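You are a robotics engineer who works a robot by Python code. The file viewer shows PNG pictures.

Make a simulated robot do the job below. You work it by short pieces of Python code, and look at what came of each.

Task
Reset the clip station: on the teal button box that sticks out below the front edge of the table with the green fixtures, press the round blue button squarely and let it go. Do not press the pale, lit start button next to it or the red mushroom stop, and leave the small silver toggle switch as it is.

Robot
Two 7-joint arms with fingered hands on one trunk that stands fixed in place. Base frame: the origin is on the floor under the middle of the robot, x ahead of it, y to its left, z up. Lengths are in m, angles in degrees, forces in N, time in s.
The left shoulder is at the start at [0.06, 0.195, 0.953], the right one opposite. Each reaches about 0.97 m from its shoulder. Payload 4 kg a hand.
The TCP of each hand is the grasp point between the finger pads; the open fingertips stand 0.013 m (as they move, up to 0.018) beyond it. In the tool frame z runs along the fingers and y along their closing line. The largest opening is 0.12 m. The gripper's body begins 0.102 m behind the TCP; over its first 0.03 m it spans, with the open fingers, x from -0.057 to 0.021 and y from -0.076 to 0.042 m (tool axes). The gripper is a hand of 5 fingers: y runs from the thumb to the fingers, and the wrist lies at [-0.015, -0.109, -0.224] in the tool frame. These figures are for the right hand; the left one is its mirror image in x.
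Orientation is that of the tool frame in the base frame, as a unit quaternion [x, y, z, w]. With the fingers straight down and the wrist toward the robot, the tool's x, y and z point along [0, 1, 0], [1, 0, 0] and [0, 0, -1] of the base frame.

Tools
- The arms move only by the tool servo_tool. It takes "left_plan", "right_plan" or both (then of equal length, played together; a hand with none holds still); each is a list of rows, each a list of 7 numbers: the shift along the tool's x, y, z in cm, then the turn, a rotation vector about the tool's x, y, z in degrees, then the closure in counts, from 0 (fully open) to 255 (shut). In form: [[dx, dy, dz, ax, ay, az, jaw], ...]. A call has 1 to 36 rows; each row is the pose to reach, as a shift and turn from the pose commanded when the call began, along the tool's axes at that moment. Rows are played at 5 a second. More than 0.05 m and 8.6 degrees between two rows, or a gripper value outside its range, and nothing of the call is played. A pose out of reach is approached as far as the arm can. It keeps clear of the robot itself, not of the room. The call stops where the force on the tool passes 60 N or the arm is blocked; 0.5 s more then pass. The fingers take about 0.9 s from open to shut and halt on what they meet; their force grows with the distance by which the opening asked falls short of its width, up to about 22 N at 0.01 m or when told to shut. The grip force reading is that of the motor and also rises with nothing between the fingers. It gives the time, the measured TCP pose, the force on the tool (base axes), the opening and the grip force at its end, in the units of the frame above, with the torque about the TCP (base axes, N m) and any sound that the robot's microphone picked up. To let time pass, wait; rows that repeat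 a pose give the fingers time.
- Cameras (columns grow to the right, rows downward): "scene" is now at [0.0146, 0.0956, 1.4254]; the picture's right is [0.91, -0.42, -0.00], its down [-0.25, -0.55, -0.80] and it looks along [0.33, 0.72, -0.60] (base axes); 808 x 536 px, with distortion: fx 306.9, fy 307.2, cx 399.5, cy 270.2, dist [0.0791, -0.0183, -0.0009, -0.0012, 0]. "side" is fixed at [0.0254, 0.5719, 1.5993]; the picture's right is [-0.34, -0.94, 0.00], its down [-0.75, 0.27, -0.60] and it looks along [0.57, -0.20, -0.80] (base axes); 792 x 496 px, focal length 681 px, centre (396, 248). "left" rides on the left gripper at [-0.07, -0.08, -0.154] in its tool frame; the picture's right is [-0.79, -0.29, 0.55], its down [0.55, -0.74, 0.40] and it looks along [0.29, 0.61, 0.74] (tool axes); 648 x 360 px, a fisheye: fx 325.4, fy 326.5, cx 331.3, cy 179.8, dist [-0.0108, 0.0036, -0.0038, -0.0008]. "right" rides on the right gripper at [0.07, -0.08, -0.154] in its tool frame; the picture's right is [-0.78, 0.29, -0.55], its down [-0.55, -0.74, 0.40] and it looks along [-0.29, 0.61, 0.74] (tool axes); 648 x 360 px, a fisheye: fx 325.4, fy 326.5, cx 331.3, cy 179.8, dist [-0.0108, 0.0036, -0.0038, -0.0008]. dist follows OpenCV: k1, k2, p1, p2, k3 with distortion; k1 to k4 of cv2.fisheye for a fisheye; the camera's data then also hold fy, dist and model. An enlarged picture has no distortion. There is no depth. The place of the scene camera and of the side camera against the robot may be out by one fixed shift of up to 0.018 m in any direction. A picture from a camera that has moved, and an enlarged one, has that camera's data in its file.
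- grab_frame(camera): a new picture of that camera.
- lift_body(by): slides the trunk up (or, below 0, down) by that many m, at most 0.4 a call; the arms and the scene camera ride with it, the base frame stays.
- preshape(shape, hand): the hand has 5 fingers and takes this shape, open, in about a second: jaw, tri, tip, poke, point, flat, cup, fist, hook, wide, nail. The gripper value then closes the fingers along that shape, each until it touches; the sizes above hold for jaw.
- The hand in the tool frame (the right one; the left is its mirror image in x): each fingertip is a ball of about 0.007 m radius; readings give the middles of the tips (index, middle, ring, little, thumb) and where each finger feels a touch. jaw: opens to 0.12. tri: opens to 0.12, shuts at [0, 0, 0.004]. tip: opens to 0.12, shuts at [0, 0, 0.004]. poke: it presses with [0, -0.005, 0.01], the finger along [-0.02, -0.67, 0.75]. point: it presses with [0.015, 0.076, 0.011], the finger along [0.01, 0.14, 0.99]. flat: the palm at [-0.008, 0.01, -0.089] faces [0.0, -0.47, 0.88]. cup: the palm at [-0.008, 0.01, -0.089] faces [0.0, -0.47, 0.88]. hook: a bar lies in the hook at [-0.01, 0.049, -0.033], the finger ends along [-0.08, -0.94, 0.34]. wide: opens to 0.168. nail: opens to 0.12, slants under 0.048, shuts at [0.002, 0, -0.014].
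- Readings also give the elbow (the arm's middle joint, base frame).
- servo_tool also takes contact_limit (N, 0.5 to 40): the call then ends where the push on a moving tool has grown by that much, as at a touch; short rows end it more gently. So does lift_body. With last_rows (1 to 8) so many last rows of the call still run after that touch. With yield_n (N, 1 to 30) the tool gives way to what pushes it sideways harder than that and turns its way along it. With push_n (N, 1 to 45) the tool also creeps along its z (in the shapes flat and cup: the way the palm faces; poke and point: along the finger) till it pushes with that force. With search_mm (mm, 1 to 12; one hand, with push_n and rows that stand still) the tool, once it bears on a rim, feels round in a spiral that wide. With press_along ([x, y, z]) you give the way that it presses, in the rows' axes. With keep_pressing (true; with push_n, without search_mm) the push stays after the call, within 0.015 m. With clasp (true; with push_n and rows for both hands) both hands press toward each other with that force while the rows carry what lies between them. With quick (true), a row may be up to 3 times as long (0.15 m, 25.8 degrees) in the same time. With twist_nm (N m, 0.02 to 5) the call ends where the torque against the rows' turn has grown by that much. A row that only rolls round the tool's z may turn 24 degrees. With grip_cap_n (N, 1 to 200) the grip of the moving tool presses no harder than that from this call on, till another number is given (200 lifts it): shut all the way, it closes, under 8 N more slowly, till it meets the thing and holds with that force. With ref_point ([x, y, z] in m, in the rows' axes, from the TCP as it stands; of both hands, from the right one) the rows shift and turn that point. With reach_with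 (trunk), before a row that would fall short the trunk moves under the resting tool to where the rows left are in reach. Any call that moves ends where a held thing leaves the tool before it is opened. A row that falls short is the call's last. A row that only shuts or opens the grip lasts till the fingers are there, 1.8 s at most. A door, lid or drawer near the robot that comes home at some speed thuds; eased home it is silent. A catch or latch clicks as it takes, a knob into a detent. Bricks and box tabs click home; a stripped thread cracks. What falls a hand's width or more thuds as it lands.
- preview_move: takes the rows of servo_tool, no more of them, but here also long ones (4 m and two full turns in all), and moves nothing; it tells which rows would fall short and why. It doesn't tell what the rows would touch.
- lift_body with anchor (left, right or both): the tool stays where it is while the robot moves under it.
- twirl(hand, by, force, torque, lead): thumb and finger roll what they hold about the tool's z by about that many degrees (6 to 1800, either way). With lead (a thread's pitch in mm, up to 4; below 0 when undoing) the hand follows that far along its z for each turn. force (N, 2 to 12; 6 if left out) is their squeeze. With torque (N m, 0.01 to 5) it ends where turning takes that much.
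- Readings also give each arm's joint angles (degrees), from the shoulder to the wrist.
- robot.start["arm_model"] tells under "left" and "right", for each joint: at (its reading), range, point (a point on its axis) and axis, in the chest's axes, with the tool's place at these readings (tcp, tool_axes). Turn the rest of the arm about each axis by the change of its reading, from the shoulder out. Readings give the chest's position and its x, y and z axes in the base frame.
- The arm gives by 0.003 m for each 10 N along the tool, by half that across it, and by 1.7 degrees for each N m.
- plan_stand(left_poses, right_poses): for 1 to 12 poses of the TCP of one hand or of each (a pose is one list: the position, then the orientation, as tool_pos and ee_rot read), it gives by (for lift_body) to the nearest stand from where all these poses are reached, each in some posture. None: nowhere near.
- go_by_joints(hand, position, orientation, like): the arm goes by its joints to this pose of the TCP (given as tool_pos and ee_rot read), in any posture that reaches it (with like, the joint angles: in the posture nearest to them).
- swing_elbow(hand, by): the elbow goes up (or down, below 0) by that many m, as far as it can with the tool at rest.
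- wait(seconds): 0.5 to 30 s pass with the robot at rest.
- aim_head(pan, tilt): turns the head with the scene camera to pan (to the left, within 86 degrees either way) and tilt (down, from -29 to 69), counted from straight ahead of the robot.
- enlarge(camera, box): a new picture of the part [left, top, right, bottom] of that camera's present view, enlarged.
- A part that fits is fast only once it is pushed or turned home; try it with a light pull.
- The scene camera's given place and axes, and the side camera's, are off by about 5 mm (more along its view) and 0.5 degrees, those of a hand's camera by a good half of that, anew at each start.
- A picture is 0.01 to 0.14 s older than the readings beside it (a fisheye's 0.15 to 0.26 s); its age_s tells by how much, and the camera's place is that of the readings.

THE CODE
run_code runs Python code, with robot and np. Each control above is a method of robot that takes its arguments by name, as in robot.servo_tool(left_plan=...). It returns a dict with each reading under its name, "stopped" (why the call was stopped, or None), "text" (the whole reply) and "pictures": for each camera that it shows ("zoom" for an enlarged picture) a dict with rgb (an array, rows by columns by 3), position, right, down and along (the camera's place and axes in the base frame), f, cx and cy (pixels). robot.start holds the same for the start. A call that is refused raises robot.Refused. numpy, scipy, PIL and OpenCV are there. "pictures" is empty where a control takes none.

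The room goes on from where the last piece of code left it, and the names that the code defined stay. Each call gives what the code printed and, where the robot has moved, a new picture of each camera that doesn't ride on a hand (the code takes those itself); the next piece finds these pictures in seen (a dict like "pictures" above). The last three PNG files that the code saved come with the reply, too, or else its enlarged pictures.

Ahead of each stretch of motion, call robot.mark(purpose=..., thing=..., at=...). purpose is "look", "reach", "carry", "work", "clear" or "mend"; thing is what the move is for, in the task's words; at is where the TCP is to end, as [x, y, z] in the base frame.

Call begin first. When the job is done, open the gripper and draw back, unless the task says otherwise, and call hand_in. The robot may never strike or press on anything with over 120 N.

Request:
begin()

```text
The code runs in /workdir/runs/start0.
time: 0.0
left_tool_pos: [0.3102, 0.379, 1.1096]
left_ee_rot: [0.707, 0.707, 0.0, 0.001]
left_ft_force: [0.1, -0.1, 0.0]
left_torque: [-0.01, 0.03, 0.0]
left_opening: 0.1198
left_grasp_force: 0.0
left_shape: jaw
left_fingertips: [[-0.0059, 0.0669, 0.0054], [0.0108, 0.0676, 0.005], [0.0287, 0.0675, 0.0007], [0.0423, 0.0696, -0.0185], [0.0, -0.0669, 0.0021]]
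left_joint angles: [4.7, -39.0, 2.8, 116.9, -14.4, 63.8, -6.8]
left_elbow: [-0.1314, 0.2804, 1.2395]
right_tool_pos: [0.6154, 0.01, 1.0258]
right_ee_rot: [0.707, 0.707, -0.001, 0.0]
right_ft_force: [0.1, 0.4, 0.2]
right_torque: [0.0, 0.02, 0.0]
right_opening: 0.1198
right_grasp_force: 0.1
right_shape: jaw
right_fingertips: [[0.006, 0.0674, 0.0055], [-0.0118, 0.0672, 0.0057], [-0.028, 0.0683, 0.0003], [-0.0428, 0.0688, -0.018], [0.0, -0.067, 0.0013]]
right_joint angles: [-42.6, 23.6, -7.4, 95.3, -45.5, 48.6, 56.9]
right_elbow: [0.1924, -0.1934, 1.2825]
trunk travel left (down, up): [-0.375, 0.215]
chest position: [0.0002, 0.0018, 0.9533]
chest axes: [[1.0, -0.0002, -0.0007], [0.0002, 1.0, -0.0008], [0.0007, 0.0008, 1.0]]
head pan, tilt: [65.3, 37.2]
at 0 s; pictures: scene, side
```

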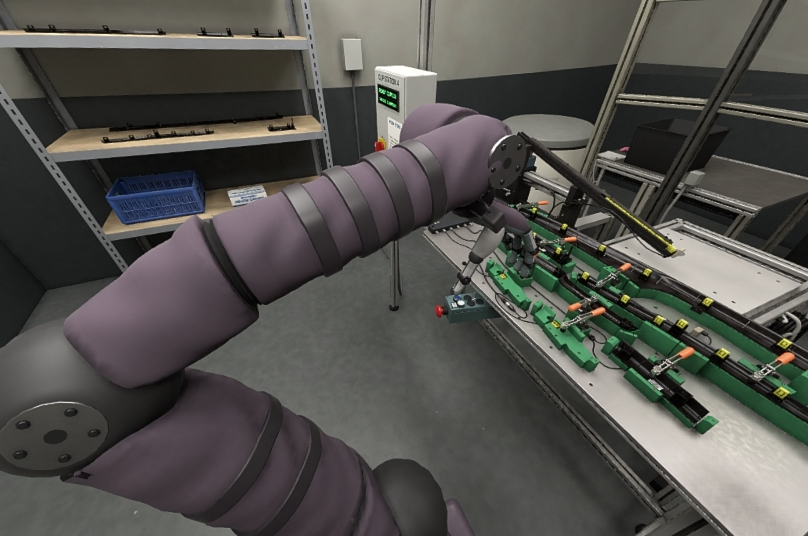

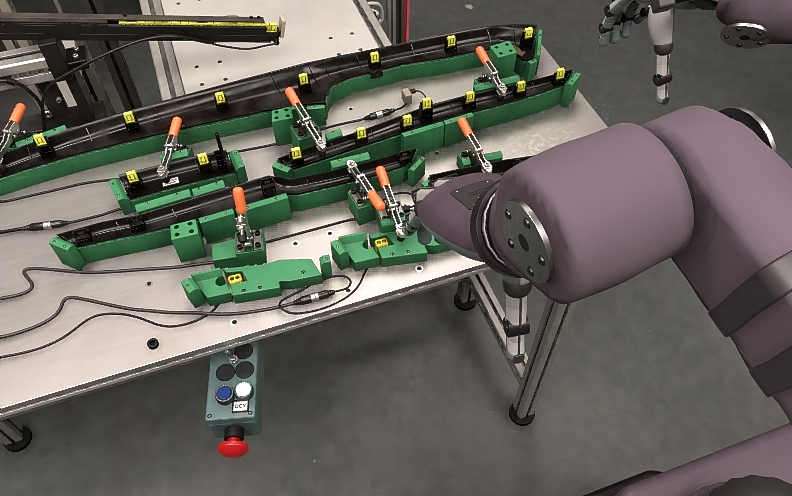

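```python
from PIL import Image
import json
print(robot.start.keys())
for k,v in robot.start['pictures'].items():
    print(k,{a:(b if a!='rgb' else b.shape) for a,b in v.items()})
z1=robot.enlarge(camera='side',box=[180,330,300,470])
z2=robot.enlarge(camera='scene',box=[425,275,505,335])
for z in (z1,z2):
    print({a:(b if a!='rgb' else b.shape) for a,b in z['pictures']['zoom'].items()})
print(robot.start['arm_model'])
```

```text
dict_keys(['stopped', 'text', 'time', 'left_tool_pos', 'left_ee_rot', 'left_ft_force', 'left_torque', 'left_opening', 'left_grasp_force', 'left_shape', 'left_fingertips', 'left_joint angles', 'left_elbow', 'right_tool_pos', 'right_ee_rot', 'right_ft_force', 'right_torque', 'right_opening', 'right_grasp_force', 'right_shape', 'right_fingertips', 'right_joint angles', 'right_elbow', 'trunk travel left (down, up)', 'chest position', 'chest axes', 'head pan, tilt', 'pictures', 'arm_model'])
scene {'position': array([0.0146, 0.0956, 1.4254]), 'right': array([ 9.082e-01, -4.185e-01, -3.000e-04]), 'down': array([-0.2535, -0.5494, -0.7962]), 'along': array([ 0.3331,  0.7232, -0.605 ]), 'f': 306.9, 'cx': 399.5, 'cy': 270.2, 'fy': 307.2, 'dist': array([ 0.0791, -0.0183, -0.0009, -0.0012,  0.    ]), 'model': 'radial', 'age_s': 0.049, 'rgb': (536, 808, 3)}
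right {'position': array([0.5352, 0.0808, 1.1775]), 'right': array([ 0.2904, -0.7836,  0.5491]), 'down': array([-0.7365, -0.5494, -0.3947]), 'along': array([ 0.611 , -0.2899, -0.7367]), 'f': 325.4, 'cx': 331.3, 'cy': 179.8, 'fy': 326.5, 'dist': array([-0.0108,  0.0036, -0.0038, -0.0008]), 'model': 'fisheye', 'age_s': 0.203, 'rgb': (360, 648, 3)}
left {'position': array([0.2311, 0.3097, 1.2646]), 'right': array([-0.2915, -0.7856, -0.5457]), 'down': array([-0.735 ,  0.5491, -0.3979]), 'along': array([ 0.6123,  0.285 , -0.7375]), 'f': 325.4, 'cx': 331.3, 'cy': 179.8, 'fy': 326.5, 'dist': array([-0.0108,  0.0036, -0.0038, -0.0008]), 'model': 'fisheye', 'age_s': 0.17, 'rgb': (360, 648, 3)}
side {'position': array([0.0254, 0.5719, 1.5993]), 'right': array([-0.338 , -0.9411,  0.    ]), 'down': array([-0.7493,  0.2691, -0.605 ]), 'along': array([ 0.5694, -0.2045, -0.7962]), 'f': 681.4, 'cx': 396.0, 'cy': 248.0, 'age_s': 0.066, 'rgb': (496, 792, 3)}
{'position': array([0.0254, 0.5719, 1.5993]), 'right': array([-0.338 , -0.9411,  0.    ]), 'down': array([-0.7493,  0.2691, -0.605 ]), 'along': array([ 0.5694, -0.2045, -0.7962]), 'f': 2414.0, 'cx': 948.7, 'cy': -290.5, 'age_s': 0.066, 'rgb': (496, 792, 3)}
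{'position': array([0.0146, 0.0956, 1.4254]), 'right': array([ 9.082e-01, -4.185e-01, -3.000e-04]), 'down': array([-0.2535, -0.5494, -0.7962]), 'along': array([ 0.3331,  0.7232, -0.605 ]), 'f': 2768.6, 'cx': -183.1, 'cy': -43.2, 'age_s': 0.049, 'rgb': (539, 808, 3)}
{'left': {'at': [4.72, -38.97, 2.82, 116.89, -14.44, 63.79, -6.78], 'range': [[-129.0, 129.0], [-84.0, 118.0], [-147.0, 147.0], [2.0, 147.0], [-164.0, 164.0], [-115.0, 115.0], [-172.0, 172.0]], 'point': [[0.0594, 0.137, -0.1557], [0.0593, 0.1939, 0.0005], [-0.007, 0.2169, 0.0795], [-0.1324, 0.2791, 0.286], [-0.0296, 0.3023, 0.3419], [0.1993, 0.3921, 0.3817], [0.2415, 0.3921, 0.3258]], 'axis': [[-0.0007, 0.3421, 0.9397], [-0.082, 0.9365, -0.341], [0.6273, -0.2174, -0.7478], [-0.0437, 0.9489, -0.3126], [-0.9772, -0.1057, -0.1841], [-0.0941, 0.9931, -0.0704], [-0.6024, -0.0005, 0.7982]], 'slides': [False, False, False, False, False, False, False], 'tcp': [0.3081, 0.3773, 0.158], 'tool_axes': [[0.0002, 1.0, 0.0008], [1.0, -0.0002, 0.0007], [0.0007, 0.0008, -1.0]]}, 'right': {'at': [-42.64, 23.58, -7.42, 95.33, -45.51, 48.58, 56.89], 'range': [[-129.0, 129.0], [-84.0, 118.0], [-147.0, 147.0], [2.0, 147.0], [-164.0, 164.0], [-115.0, 115.0], [-172.0, 172.0]], 'point': [[0.0594, -0.1383, -0.1559], [0.0593, -0.1954, 0.0002], [0.0903, -0.2018, 0.101], [0.1912, -0.1932, 0.329], [0.287, -0.1222, 0.3323], [0.5049, -0.0065, 0.2975], [0.5471, -0.0065, 0.2416]], 'axis': [[0.0007, 0.3437, -0.9391], [-0.6776, 0.6908, 0.2523], [0.2935, -0.0605, 0.9541], [-0.5849, 0.778, 0.2293], [0.7256, 0.6282, -0.2808], [-0.6685, 0.5468, -0.5041], [0.6024, 0.0006, -0.7982]], 'slides': [False, False, False, False, False, False, False], 'tcp': [0.6137, 0.0086, 0.0739], 'tool_axes': [[0.0001, 1.0, 0.0008], [1.0, -0.0001, 0.0007], [0.0007, 0.0008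, -1.0]]}}
at 0 s; pictures: 002_zoom.png, 003_zoom.png
```

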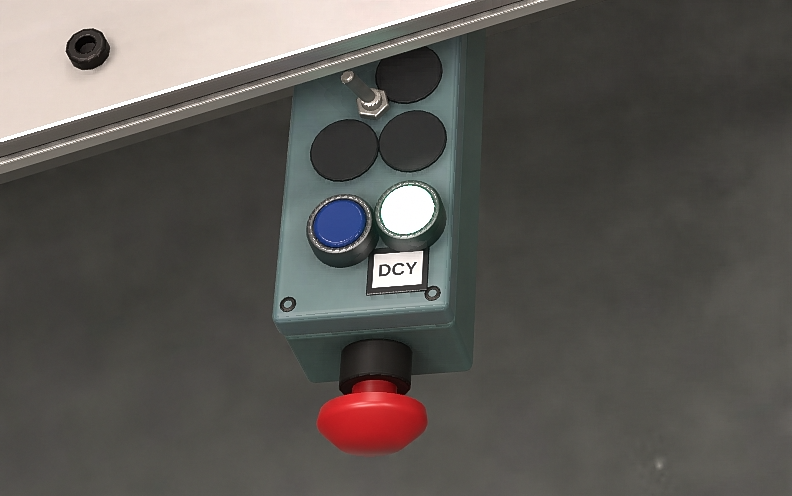

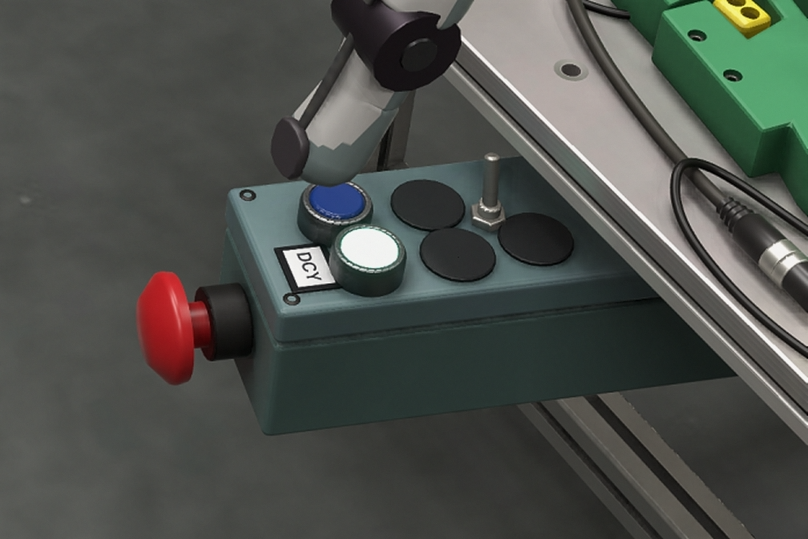

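```python
import cv2
from scipy.spatial.transform import Rotation as Rot
def ray(c,u,v):
    fx=c['f'];fy=c.get('fy',fx)
    if 'dist' in c and c.get('model')=='fisheye':
        K=np.array([[fx,0,c['cx']],[0,fy,c['cy']],[0,0,1]])
        x,y=cv2.fisheye.undistortPoints(np.array([[[u,v]]],float),K,np.array(c['dist'],float))[0,0]
    elif 'dist' in c:
        K=np.array([[fx,0,c['cx']],[0,fy,c['cy']],[0,0,1]])
        x,y=cv2.undistortPoints(np.array([[[u,v]]],float),K,np.array(c['dist'],float))[0,0]
    else:
        x=(u-c['cx'])/fx;y=(v-c['cy'])/fy
    d=c['right']*x+c['down']*y+c['along']
    return np.array(c['position']),d/np.linalg.norm(d)
def tri(rays):
    A=np.zeros((3,3));b=np.zeros(3)
    for o,d in rays:
        M=np.eye(3)-np.outer(d,d);A+=M;b+=M@o
    p=np.linalg.solve(A,b)
    return p,[np.linalg.norm((np.eye(3)-np.outer(d,d))@(p-o)) for o,d in rays]
def proj(c,p):
    q=np.array(p)-c['position'];X=np.array([q@c['right'],q@c['down'],q@c['along']])
    fx=c['f'];fy=c.get('fy',fx)
    K=np.array([[fx,0,c['cx']],[0,fy,c['cy']],[0,0,1]])
    if c.get('model')=='fisheye':
        return cv2.fisheye.projectPoints(X.reshape(1,1,3),np.zeros(3),np.zeros(3),K,np.array(c['dist'],float))[0].ravel()
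    if 'dist' in c:
        return cv2.projectPoints(X.reshape(1,1,3),np.zeros(3),np.zeros(3),K,np.array(c['dist'],float))[0].ravel()
    return np.array([fx*X[0]/X[2]+c['cx'],fy*X[1]/X[2]+c['cy']])
S=z1['pictures']['zoom'];H=z2['pictures']['zoom']
pts={'blue':((339,222),(336,198)),'pale':((408,208),(368,245)),'screwL':((288,304),(248,195)),'screwR':((432,293),(291,298)),'togtip':((347,77),(492,157)),'blank1':((344,150),(427,204)),'blank2':((412,140),(457,254)),'blank3':((409,73),(536,238))}
P={}
for k,(a,b) in pts.items():
    p,e=tri([ray(S,*a),ray(H,*b)]);P[k]=p;print(k,p.round(4),np.round(e,4))
L=robot.grab_frame(camera='left')['pictures']['left']
print(proj(L,P['blue']))
Image.fromarray(L['rgb']).resize((1296,720)).save('l.png')
Rr=robot.grab_frame(camera='right')['pictures']['right']
Image.fromarray(Rr['rgb']).resize((1296,720)).save('r.png')
```

```text
blue [0.4581 0.6496 0.7987] [0.0031 0.0031]
pale [0.4545 0.6251 0.7996] [0.003 0.003]
screwL [0.4397 0.674  0.7868] [0.0036 0.0036]
screwR [0.4258 0.6248 0.7874] [0.0033 0.0033]
togtip [0.5082 0.6344 0.8105] [0.0032 0.0032]
blank1 [0.4918 0.6432 0.7883] [0.0032 0.0032]
blank2 [0.4871 0.6187 0.7882] [0.0029 0.0029]
blank3 [0.5152 0.6137 0.7885] [0.0031 0.0031]
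[288.97836113 290.14796938]
at 0 s; pictures: l.png, r.png
```

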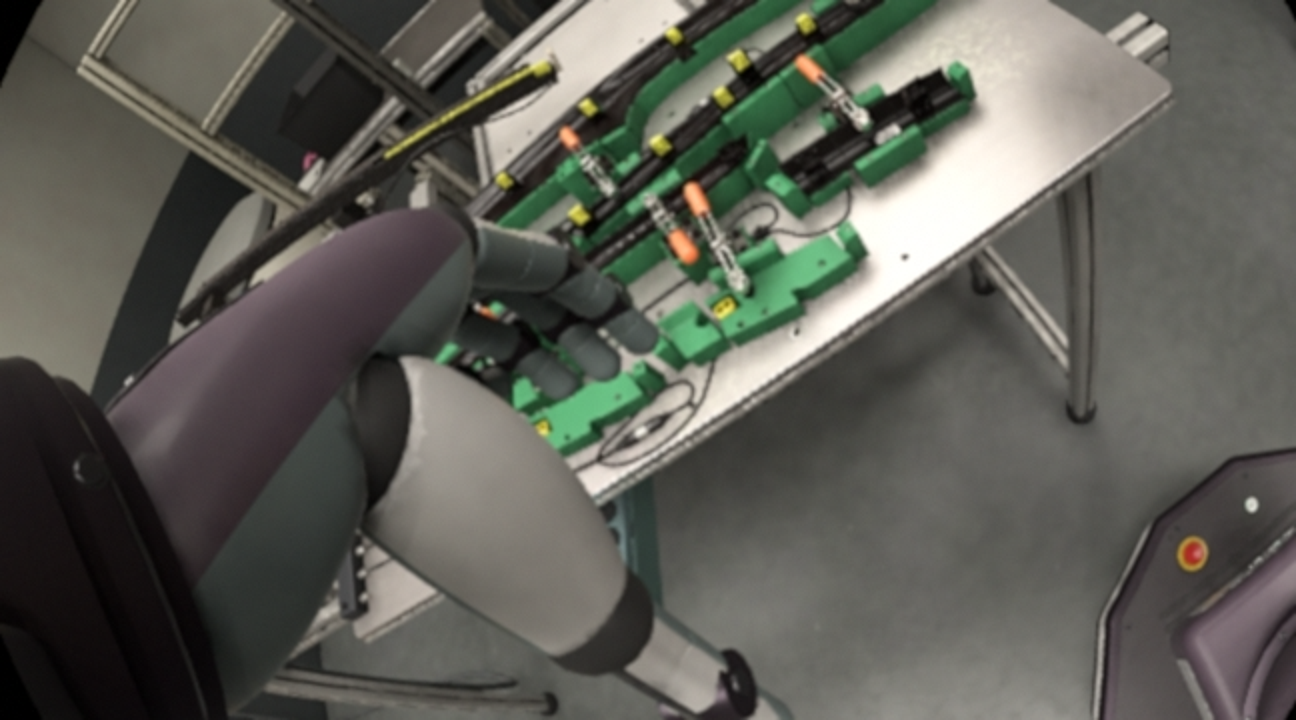

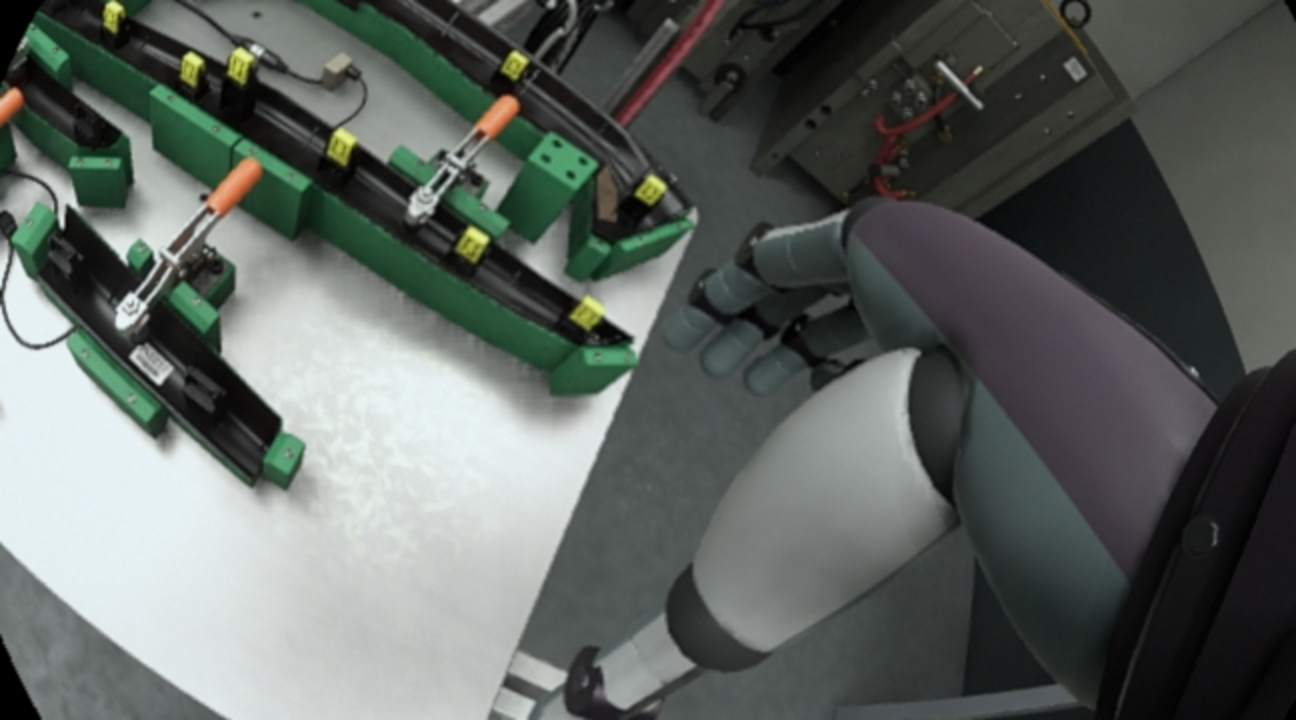

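```python
st=robot.start
def pose(r,h='left'):
    return np.array(r[h+'_tool_pos']),Rot.from_quat(r[h+'_ee_rot'])
def tips(r,h='left'):
    p,R=pose(r,h);return p+R.apply(np.array(r[h+'_fingertips']))
def overlay(c,pts,name,scale=1,rad=0.007):
    im=cv2.resize(c['rgb'],None,fx=scale,fy=scale,interpolation=cv2.INTER_CUBIC).copy()
    for p in pts:
        u=(proj(c,p)+0.5)*scale-0.5
        r=c['f']*rad/np.linalg.norm(p-c['position'])*scale
        if np.all(np.abs(u)<1e4):
            cv2.circle(im,(int(round(u[0]*16)),int(round(u[1]*16))),int(r*16),(255,255,0),1,cv2.LINE_AA,4)
    Image.fromarray(im).save(name)
tl=tips(st);tr=tips(st,'right')
for n in('side','scene'):
    print(n,[proj(st['pictures'][n],p).round(1) for p in list(tl)+list(tr)])
za=robot.enlarge(camera='side',box=[470,290,570,380])['pictures']['zoom'];overlay(za,tl,'a.png')
zb=robot.enlarge(camera='side',box=[570,0,730,115])['pictures']['zoom'];overlay(zb,tr,'b.png')
zc=robot.enlarge(camera='scene',box=[440,220,560,305])['pictures']['zoom'];overlay(zc,tl,'c.png')
```

```text
side [array([469.2, 229.2]), array([452.4, 233.1]), array([434.7, 235.4]), array([420.6, 224.5]), array([528.4, 349.1]), array([612.1,  38.5]), array([623.3,  36. ]), array([634. ,  29.9]), array([646.8,  16.1]), array([671.6,  95. ])]
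scene [array([527.8, 277. ]), array([521. , 271.1]), array([514.2, 263.5]), array([512.2, 250. ]), array([457.5, 295.9]), array([914.1, 428.2]), array([933.6, 440.6]), array([955. , 448.9]), array([982. , 449.8]), array([879.5, 482.9])]
at 0 s; pictures: a.png, b.png, c.png
```

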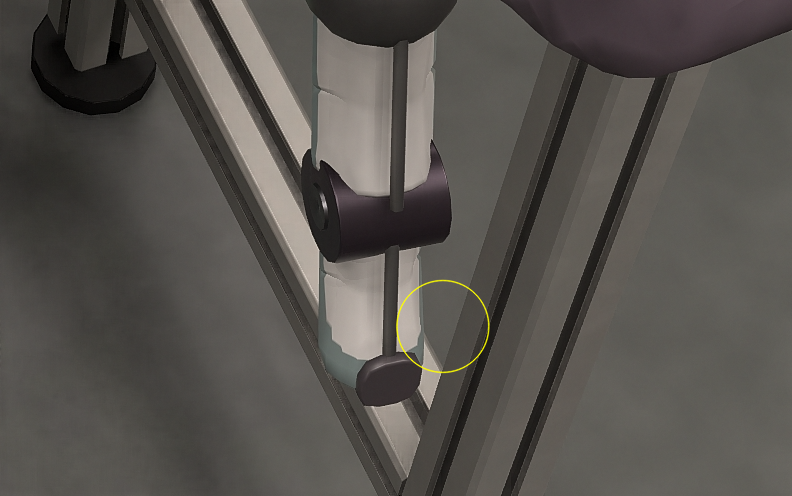

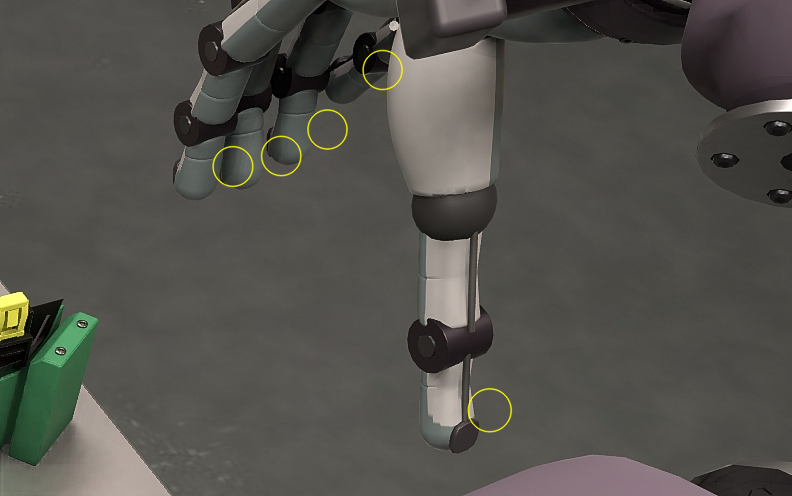

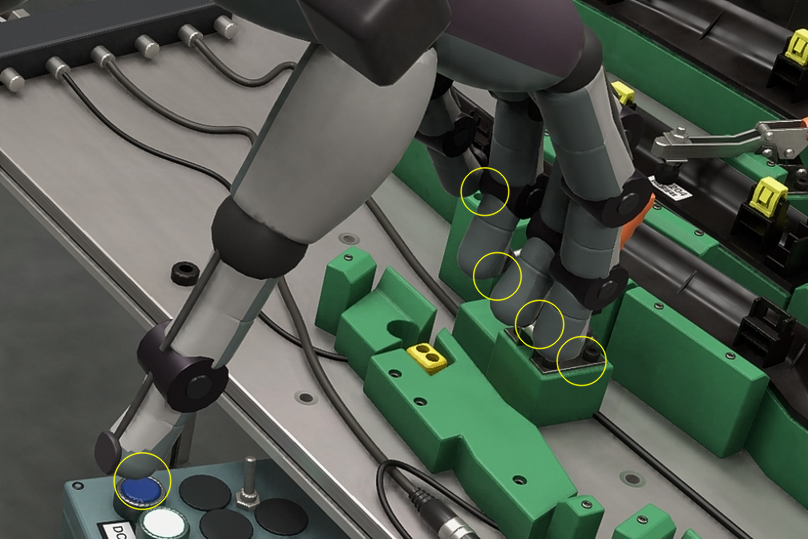

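```python
from scipy.optimize import least_squares
def adj(c,dp,dr):
    # dr: rotation vector in base axes
    c2=dict(c);R=Rot.from_rotvec(dr)
    c2['position']=np.array(c['position'])+dp
    for k in('right','down','along'):c2[k]=R.apply(c[k])
    return c2
known=[('side',za,tl[4],(368,350),10),('side',zb,tr[0],(195,179),4),('side',zb,tr[1],(243,169),4),('side',zb,tr[2],(287,145),5),('side',zb,tr[4],(443,427),5),
       ('scene',zc,tl[0],(559,341),6),('scene',zc,tl[1],(515,303),6),('scene',zc,tl[2],(480,255),8),('scene',zc,tl[4],(137,451),6)]
names=list(pts)
def cams(x):
    return {'side':(x[0:3]+x[3:6],x[6:9]),'scene':(x[0:3]+x[9:12],x[12:15])}
def res(x):
    C=cams(x);r=list(x[0:3]/0.009)+list(x[3:6]/0.004)+list(x[6:9]/0.006)+list(x[9:12]/0.004)+list(x[12:15]/0.006)
    for n,c,p,uv,s in known: r+=list((proj(adj(c,*C[n]),p)-uv)/s)
    for i,k in enumerate(names):
        p=x[15+3*i:18+3*i]
        r+=list((proj(adj(S,*C['side']),p)-pts[k][0])/1.5)+list((proj(adj(H,*C['scene']),p)-pts[k][1])/1.5)
    return np.array(r)
x0=np.r_[np.zeros(15),np.concatenate([P[k] for k in names])]
sol=least_squares(res,x0,x_scale=0.01);x=sol.x
print(sol.cost,x[:15].round(4))
cov=np.linalg.inv(sol.jac.T@sol.jac)
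for i,k in enumerate(names):print(k,x[15+3*i:18+3*i].round(4),np.sqrt(np.diag(cov)[15+3*i:18+3*i]).round(4))
C=cams(x);B=x[15:18].copy()
side0=adj(st['pictures']['side'],*C['side'])
# table features
zc2=adj(zc,*C['scene'])
for nm,a,b in[('knob',(153,343),(185,270)),('hole',(234,322),(305,398)),('yellow',(236,278),(426,354))]:
    print(nm,tri([ray(side0,*a),ray(zc2,*b)]))
def onz(c,u,v,z):
    o,d=ray(c,u,v);return o+d*(z-o[2])/d[2]
```

```text
3.924113370151904 [-0.0035 -0.0112  0.0045  0.0013  0.0002 -0.0002  0.0015 -0.0016 -0.0023
 -0.002  -0.0024  0.0011 -0.0021  0.0021  0.0019]
blue [0.4569 0.6399 0.7979] [0.004  0.0037 0.0064]
pale [0.4533 0.6152 0.7988] [0.0038 0.0034 0.0062]
screwL [0.4385 0.6645 0.7858] [0.004  0.0041 0.0068]
screwR [0.4245 0.615  0.7863] [0.0036 0.0035 0.0064]
togtip [0.5073 0.6245 0.8101] [0.0044 0.0035 0.0062]
blank1 [0.4908 0.6335 0.7875] [0.0044 0.0037 0.0066]
blank2 [0.4861 0.6088 0.7874] [0.0042 0.0034 0.0064]
blank3 [0.5144 0.6037 0.7878] [0.0045 0.0033 0.0064]
knob (array([0.51373037, 0.7017616 , 0.86897817]), [np.float64(4.1829297656400594e-05), np.float64(4.182929765624642e-05)])
hole (array([0.51295634, 0.60267528, 0.8628857 ]), [np.float64(0.00045020118401002386), np.float64(0.00045020118401007037)])
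yellow (array([0.5626087 , 0.58566698, 0.88432753]), [np.float64(0.0005951126107169928), np.float64(0.0005951126107169588)])
at 0 s; pictures: none, as the robot has not moved
```

```python
S2=adj(S,*C['side'])
e1=onz(S2,0,141,0.862);e2=onz(S2,470,0,0.862);print(e1,e2)
ed=(e2-e1)/np.linalg.norm(e2-e1);en=np.array([-ed[1],ed[0],0]);print('edge dir',ed,'normal',en,'button dist',(B-e1)@en)
TIP=np.array([-0.015,0.076,0.011]);FD=np.array([-0.01,0.14,0.99]);FD/=np.linalg.norm(FD)
R0=Rot.from_matrix(np.array([[0,1,0],[1,0,0],[0,0,-1]]).T)
def Rpress(yaw):
    d=R0.apply(FD);ax=np.cross(d,[0,0,-1]);a=np.arcsin(np.linalg.norm(ax))
    return Rot.from_euler('z',yaw,degrees=True)*Rot.from_rotvec(ax/np.linalg.norm(ax)*a)*R0
def rows_to(p0,Ra,poses,jaw=0):
    return [list(Ra.inv().apply(p-p0)*100)+list((Ra.inv()*R).as_rotvec(degrees=True))+[jaw] for p,R in poses]
p0,Ra=pose(st)
for yaw in(0,15,30,45):
    R=Rpress(yaw)
    ps=[(B+[0,0,h]-R.apply(TIP),R) for h in(0.1,0.0,-0.01)]
    r=robot.preview_move(left_plan=rows_to(p0,Ra,ps))
    print(yaw,ps[1][0].round(3),'wrist',(ps[1][0]+R.apply([0.015,-0.109,-0.224])).round(3),r['text'])
```

```text
[0.49142549 0.73622008 0.862     ] [0.49104662 0.57333673 0.862     ]
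edge dir [-0.00232599 -0.99999729  0.        ] normal [ 0.99999729 -0.00232599  0.        ] button dist -0.03427653136124676
0 [0.383 0.655 0.82 ] wrist [0.307 0.667 1.057] every row is in reach
left fingertips at the last pose, as now bent (base frame): [[0.447, 0.648, 0.796], [0.447, 0.665, 0.796], [0.449, 0.682, 0.801], [0.452, 0.697, 0.819], [0.315, 0.654, 0.818]]
15 [0.382 0.635 0.82 ] wrist [0.305 0.628 1.057] every row is in reach
left fingertips at the last pose, as now bent (base frame): [[0.445, 0.646, 0.796], [0.441, 0.662, 0.796], [0.438, 0.679, 0.801], [0.438, 0.694, 0.819], [0.316, 0.617, 0.818]]
30 [0.386 0.616 0.82 ] wrist [0.313 0.589 1.057] every row is in reach
left fingertips at the last pose, as now bent (base frame): [[0.444, 0.643, 0.796], [0.435, 0.658, 0.796], [0.428, 0.673, 0.801], [0.424, 0.688, 0.819], [0.326, 0.582, 0.818]]
45 [0.394 0.598 0.82 ] wrist [0.331 0.553 1.057] every row is in reach
left fingertips at the last pose, as now bent (base frame): [[0.443, 0.64, 0.796], [0.431, 0.652, 0.796], [0.42, 0.665, 0.801], [0.412, 0.678, 0.819], [0.346, 0.551, 0.818]]
at 0 s; pictures: scene, side
```

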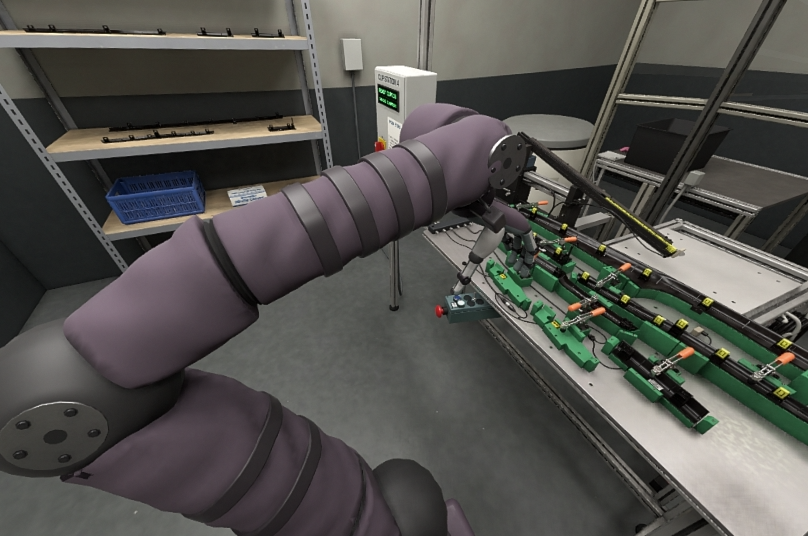

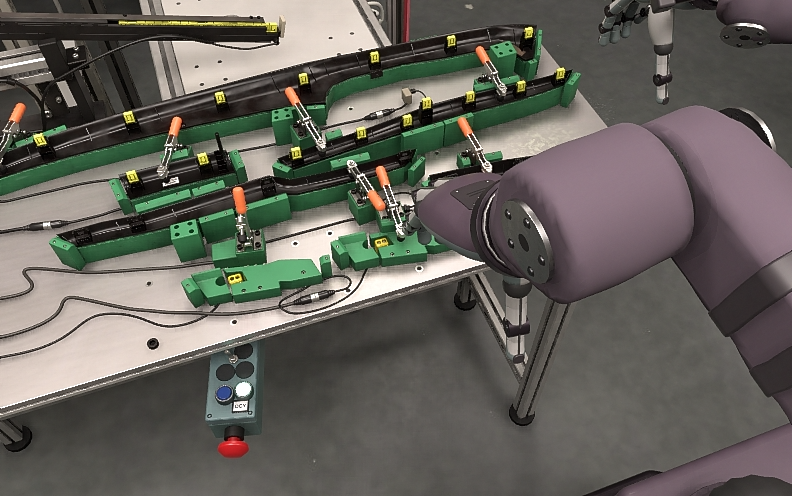

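```python
zd=robot.enlarge(camera='scene',box=[350,60,450,160])
```

```text
at 0 s; pictures: 014_zoom.png
```

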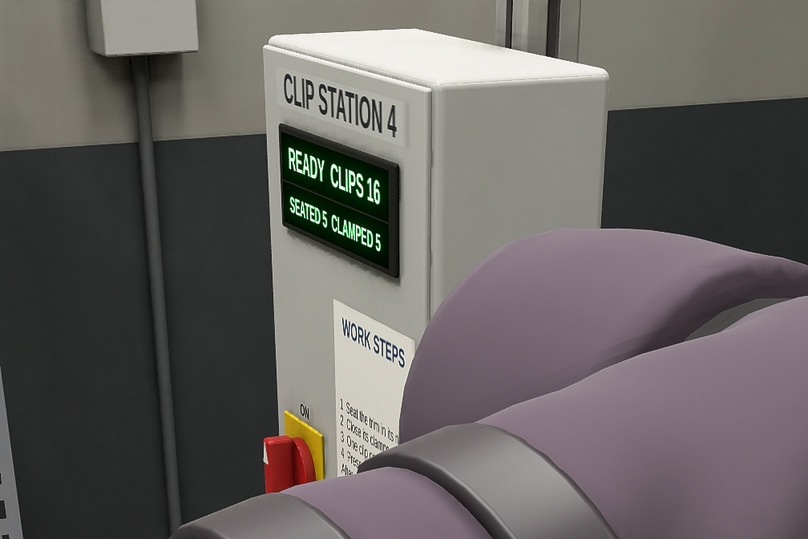

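```python
from scipy.spatial.transform import Slerp
RP=Rpress(10)
goal=B+[0,0,0.06]-RP.apply(TIP)
robot.mark(purpose='reach',thing='round blue button',at=[float(v) for v in goal])
r=robot.preshape(shape='point',hand='left');print(r['text'])
L1=robot.grab_frame(camera='left')['pictures']['left'];r1=r
p0,Ra=pose(r)
N=14;sl=Slerp([0,1],Rot.concatenate([Ra,RP]))
ps=[]
for i in range(1,N+1):
    t=i/N;s=(1-np.cos(np.pi*t))/2
    sz=s**1.4; sh=1-(1-s)**1.3
    p=np.r_[p0[:2]+(goal-p0)[:2]*sh,p0[2]+(goal-p0)[2]*sz]
    ps.append((p,sl(sh)))
rows=rows_to(p0,Ra,ps)
print(np.linalg.norm(np.diff(np.array(rows)[:,:3],axis=0),axis=1).round(1))
r=robot.servo_tool(left_plan=rows);print(r['text']);r2=r
L2=robot.grab_frame(camera='left')['pictures']['left']
overlay(L1,[B,tips(r1)[0]],'a.png',2)
overlay(L2,[B,tips(r2)[0]],'b.png',2)
```

```text
time: 1.6
left_tool_pos: [0.3104, 0.379, 1.1099]
left_ee_rot: [0.707, 0.707, -0.001, 0.001]
left_ft_force: [-0.3, -0.1, 0.3]
left_torque: [-0.03, 0.01, -0.04]
left_opening: 0.0001
left_grasp_force: 0.1
left_shape: point
left_fingertips: [[-0.0141, 0.0768, 0.0026], [0.0099, -0.0103, -0.0654], [0.0236, -0.0141, -0.0704], [0.037, -0.0141, -0.0714], [-0.0197, 0.0479, -0.0291]]
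left_joint angles: [4.7, -38.9, 2.8, 116.8, -14.4, 63.8, -6.7]
left_elbow: [-0.1314, 0.2804, 1.2395]
right_tool_pos: [0.6156, 0.01, 1.0261]
right_ee_rot: [0.707, 0.707, -0.002, 0.0]
right_ft_force: [0.1, 0.4, 0.5]
right_torque: [-0.03, 0.0, -0.02]
right_opening: 0.1198
right_grasp_force: 0.0
right_shape: jaw
right_fingertips: [[0.006, 0.0674, 0.0055], [-0.0118, 0.0672, 0.0057], [-0.028, 0.0683, 0.0003], [-0.0428, 0.0688, -0.018], [0.0, -0.067, 0.0013]]
right_joint angles: [-42.6, 23.6, -7.4, 95.2, -45.4, 48.7, 56.8]
right_elbow: [0.1924, -0.1934, 1.2825]
trunk travel left (down, up): [-0.375, 0.215]
chest position: [0.0002, 0.0018, 0.9533]
chest axes: [[1.0, 0.0, -0.0007], [0.0, 1.0, -0.0008], [0.0007, 0.0008, 1.0]]
head pan, tilt: [65.3, 37.2]
[1.3 2.2 2.9 3.5 4.  4.2 4.2 4.  3.5 2.9 2.1 1.3 0.4]
time: 5.6
left_tool_pos: [0.3804, 0.6439, 0.8811]
left_ee_rot: [0.643, 0.762, -0.049, -0.049]
left_ft_force: [-0.5, 0.1, 0.2]
left_torque: [0.01, 0.01, 0.0]
left_opening: 0.1141
left_grasp_force: 0.0
left_shape: point
left_fingertips: [[-0.0137, 0.0751, 0.0041], [0.0099, -0.0111, -0.069], [0.0236, -0.0138, -0.0749], [0.0372, -0.011, -0.0802], [-0.0196, 0.046, -0.0298]]
left_joint angles: [9.7, 10.2, -44.0, 91.8, 20.6, 44.8, -56.5]
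left_elbow: [0.1452, 0.3499, 1.2598]
right_tool_pos: [0.6163, 0.0102, 1.0248]
right_ee_rot: [0.707, 0.707, -0.002, 0.0]
right_ft_force: [0.1, 0.1, -0.6]
right_torque: [0.0, 0.02, -0.01]
right_opening: 0.1198
right_grasp_force: 0.0
right_shape: jaw
right_fingertips: [[0.006, 0.0674, 0.0055], [-0.0118, 0.0672, 0.0057], [-0.028, 0.0683, 0.0003], [-0.0428, 0.0688, -0.018], [0.0, -0.067, 0.0013]]
right_joint angles: [-42.6, 23.5, -7.4, 95.3, -45.5, 48.7, 56.8]
right_elbow: [0.1924, -0.1934, 1.2825]
left joints allow a turn about the tool's z of: [100.0, -20.0]
trunk travel left (down, up): [-0.375, 0.215]
chest position: [0.0014, 0.002, 0.9513]
chest axes: [[1.0, 0.0, -0.0014], [0.0, 1.0, -0.0013], [0.0014, 0.0013, 1.0]]
head pan, tilt: [65.3, 37.2]
at 6 s; pictures: scene, side, a.png, b.png
```

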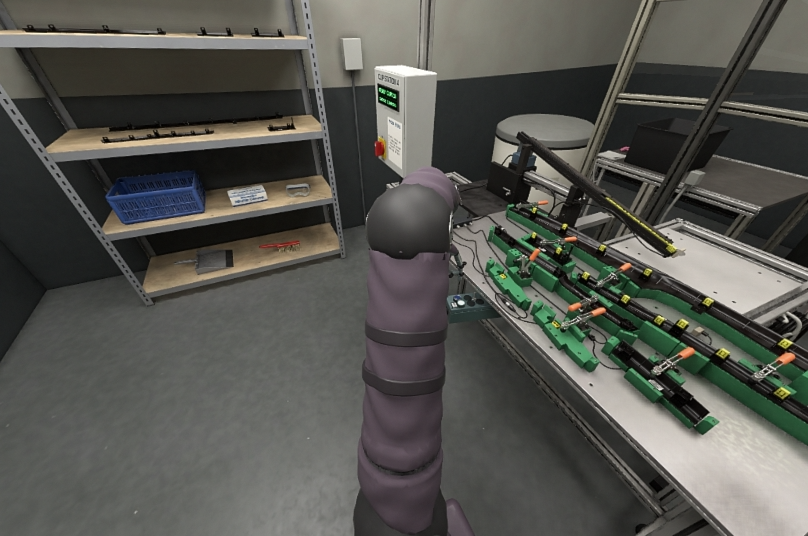

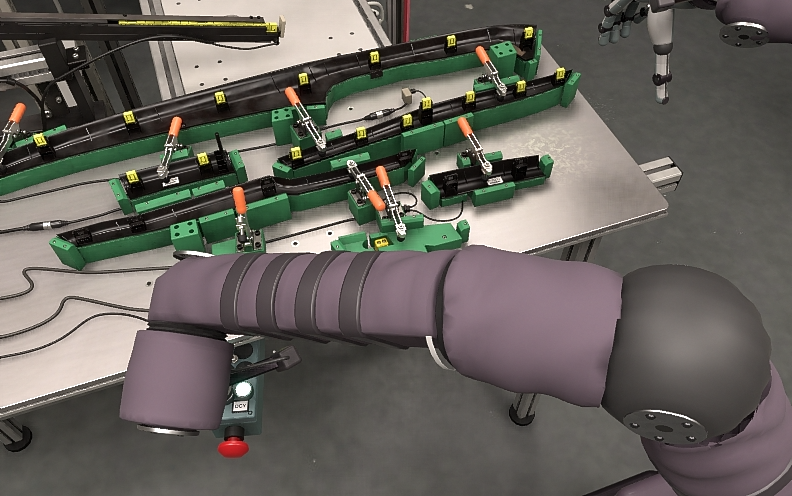

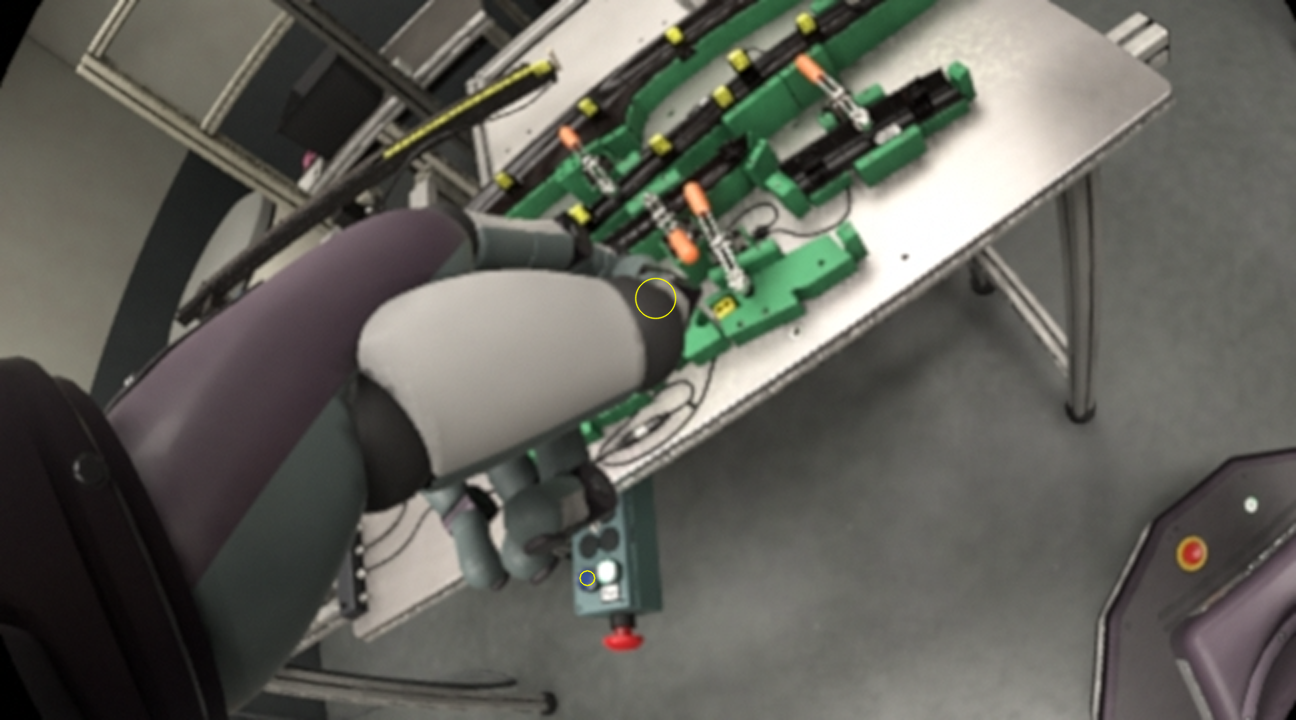

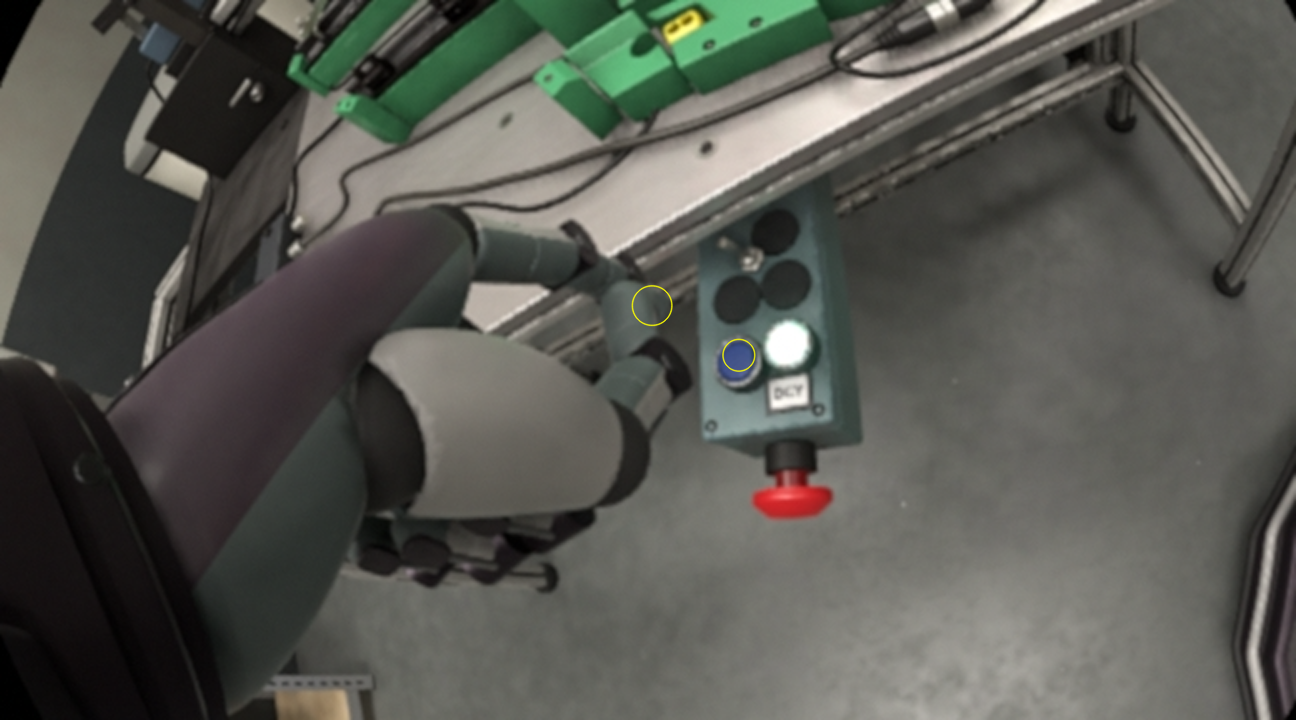

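```python
g=robot.grab_frame(camera='left');L2=g['pictures']['left'];print({k:v for k,v in L2.items() if k!='rgb'});print(g['text'])
zl=robot.enlarge(camera='left',box=[270,90,450,270])['pictures']['zoom']
T=tips(r2);print(T.round(4))
overlay(zl,[B,T[0],T[4]],'a.png')
zs=robot.enlarge(camera='scene',box=[425,255,515,325])['pictures']['zoom']
overlay(adj(zs,*C['scene']),[B,T[0],T[4]],'b.png')
c=cv2.resize(L1['rgb'][240:340,260:360],None,fx=8,fy=8,interpolation=cv2.INTER_CUBIC);Image.fromarray(c).save('c.png')
```

```text
{'position': array([0.3352, 0.5609, 1.0453]), 'right': array([-0.2263, -0.8297, -0.5102]), 'down': array([-0.8657,  0.4114, -0.2851]), 'along': array([ 0.4465,  0.3772, -0.8115]), 'f': 325.4, 'cx': 331.3, 'cy': 179.8, 'fy': 326.5, 'dist': array([-0.0108,  0.0036, -0.0038, -0.0008]), 'model': 'fisheye', 'age_s': 0.161}
taken
[[0.4554 0.6429 0.8665]
 [0.3774 0.6526 0.9511]
 [0.3733 0.6657 0.9575]
 [0.3745 0.6797 0.9625]
 [0.4327 0.6326 0.904 ]]
at 6 s; pictures: a.png, b.png, c.png
```

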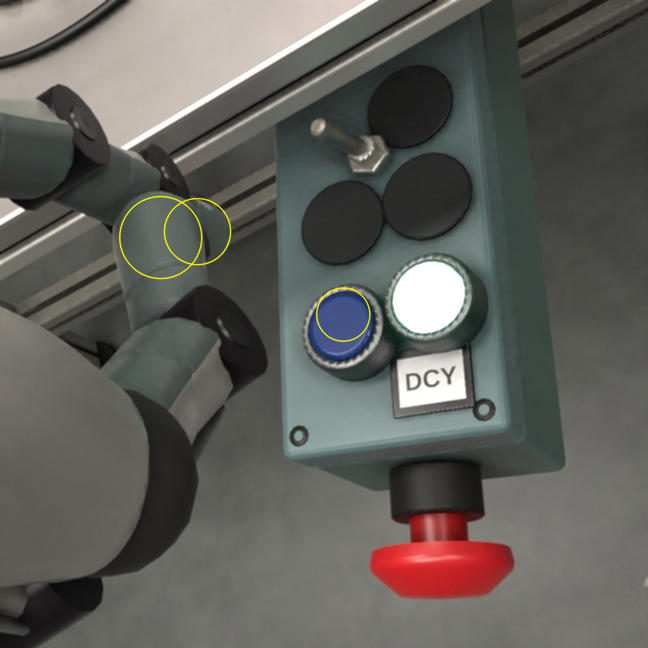

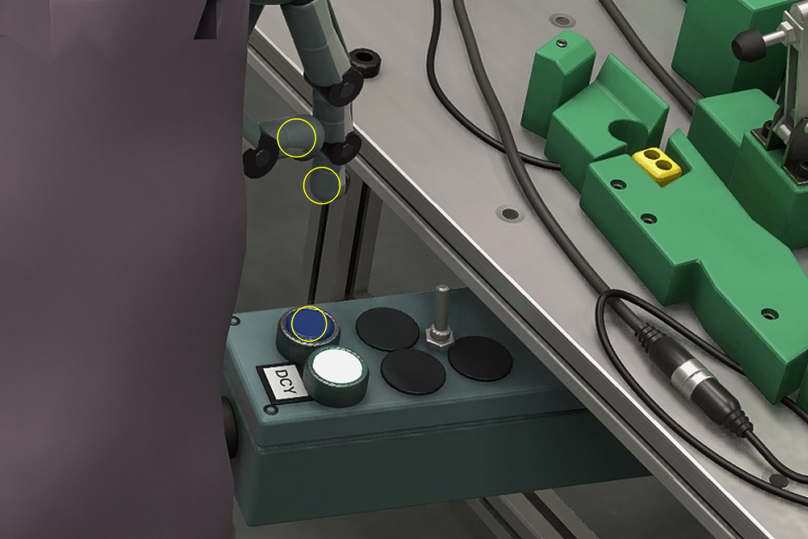

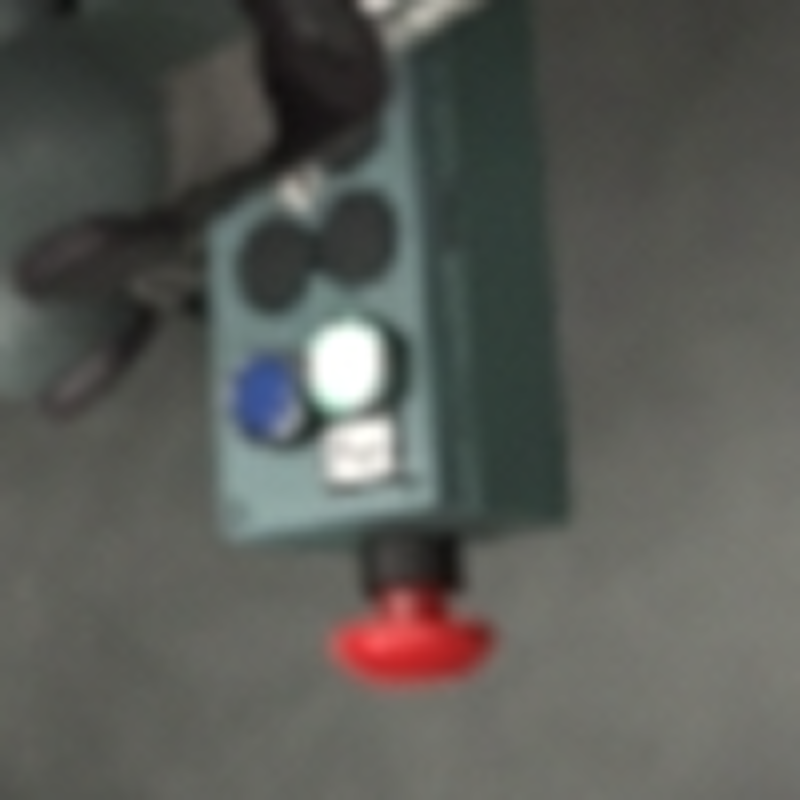

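```python
zf=robot.enlarge(camera='scene',box=[447,262,477,298])['pictures']['zoom']
overlay(adj(zf,*C['scene']),[B,T[0],T[4]],'a.png')
zg=robot.enlarge(camera='left',box=[290,120,360,190])['pictures']['zoom']
overlay(zg,[T[0],T[4]],'b.png')
```

```text
at 6 s; pictures: a.png, b.png
```

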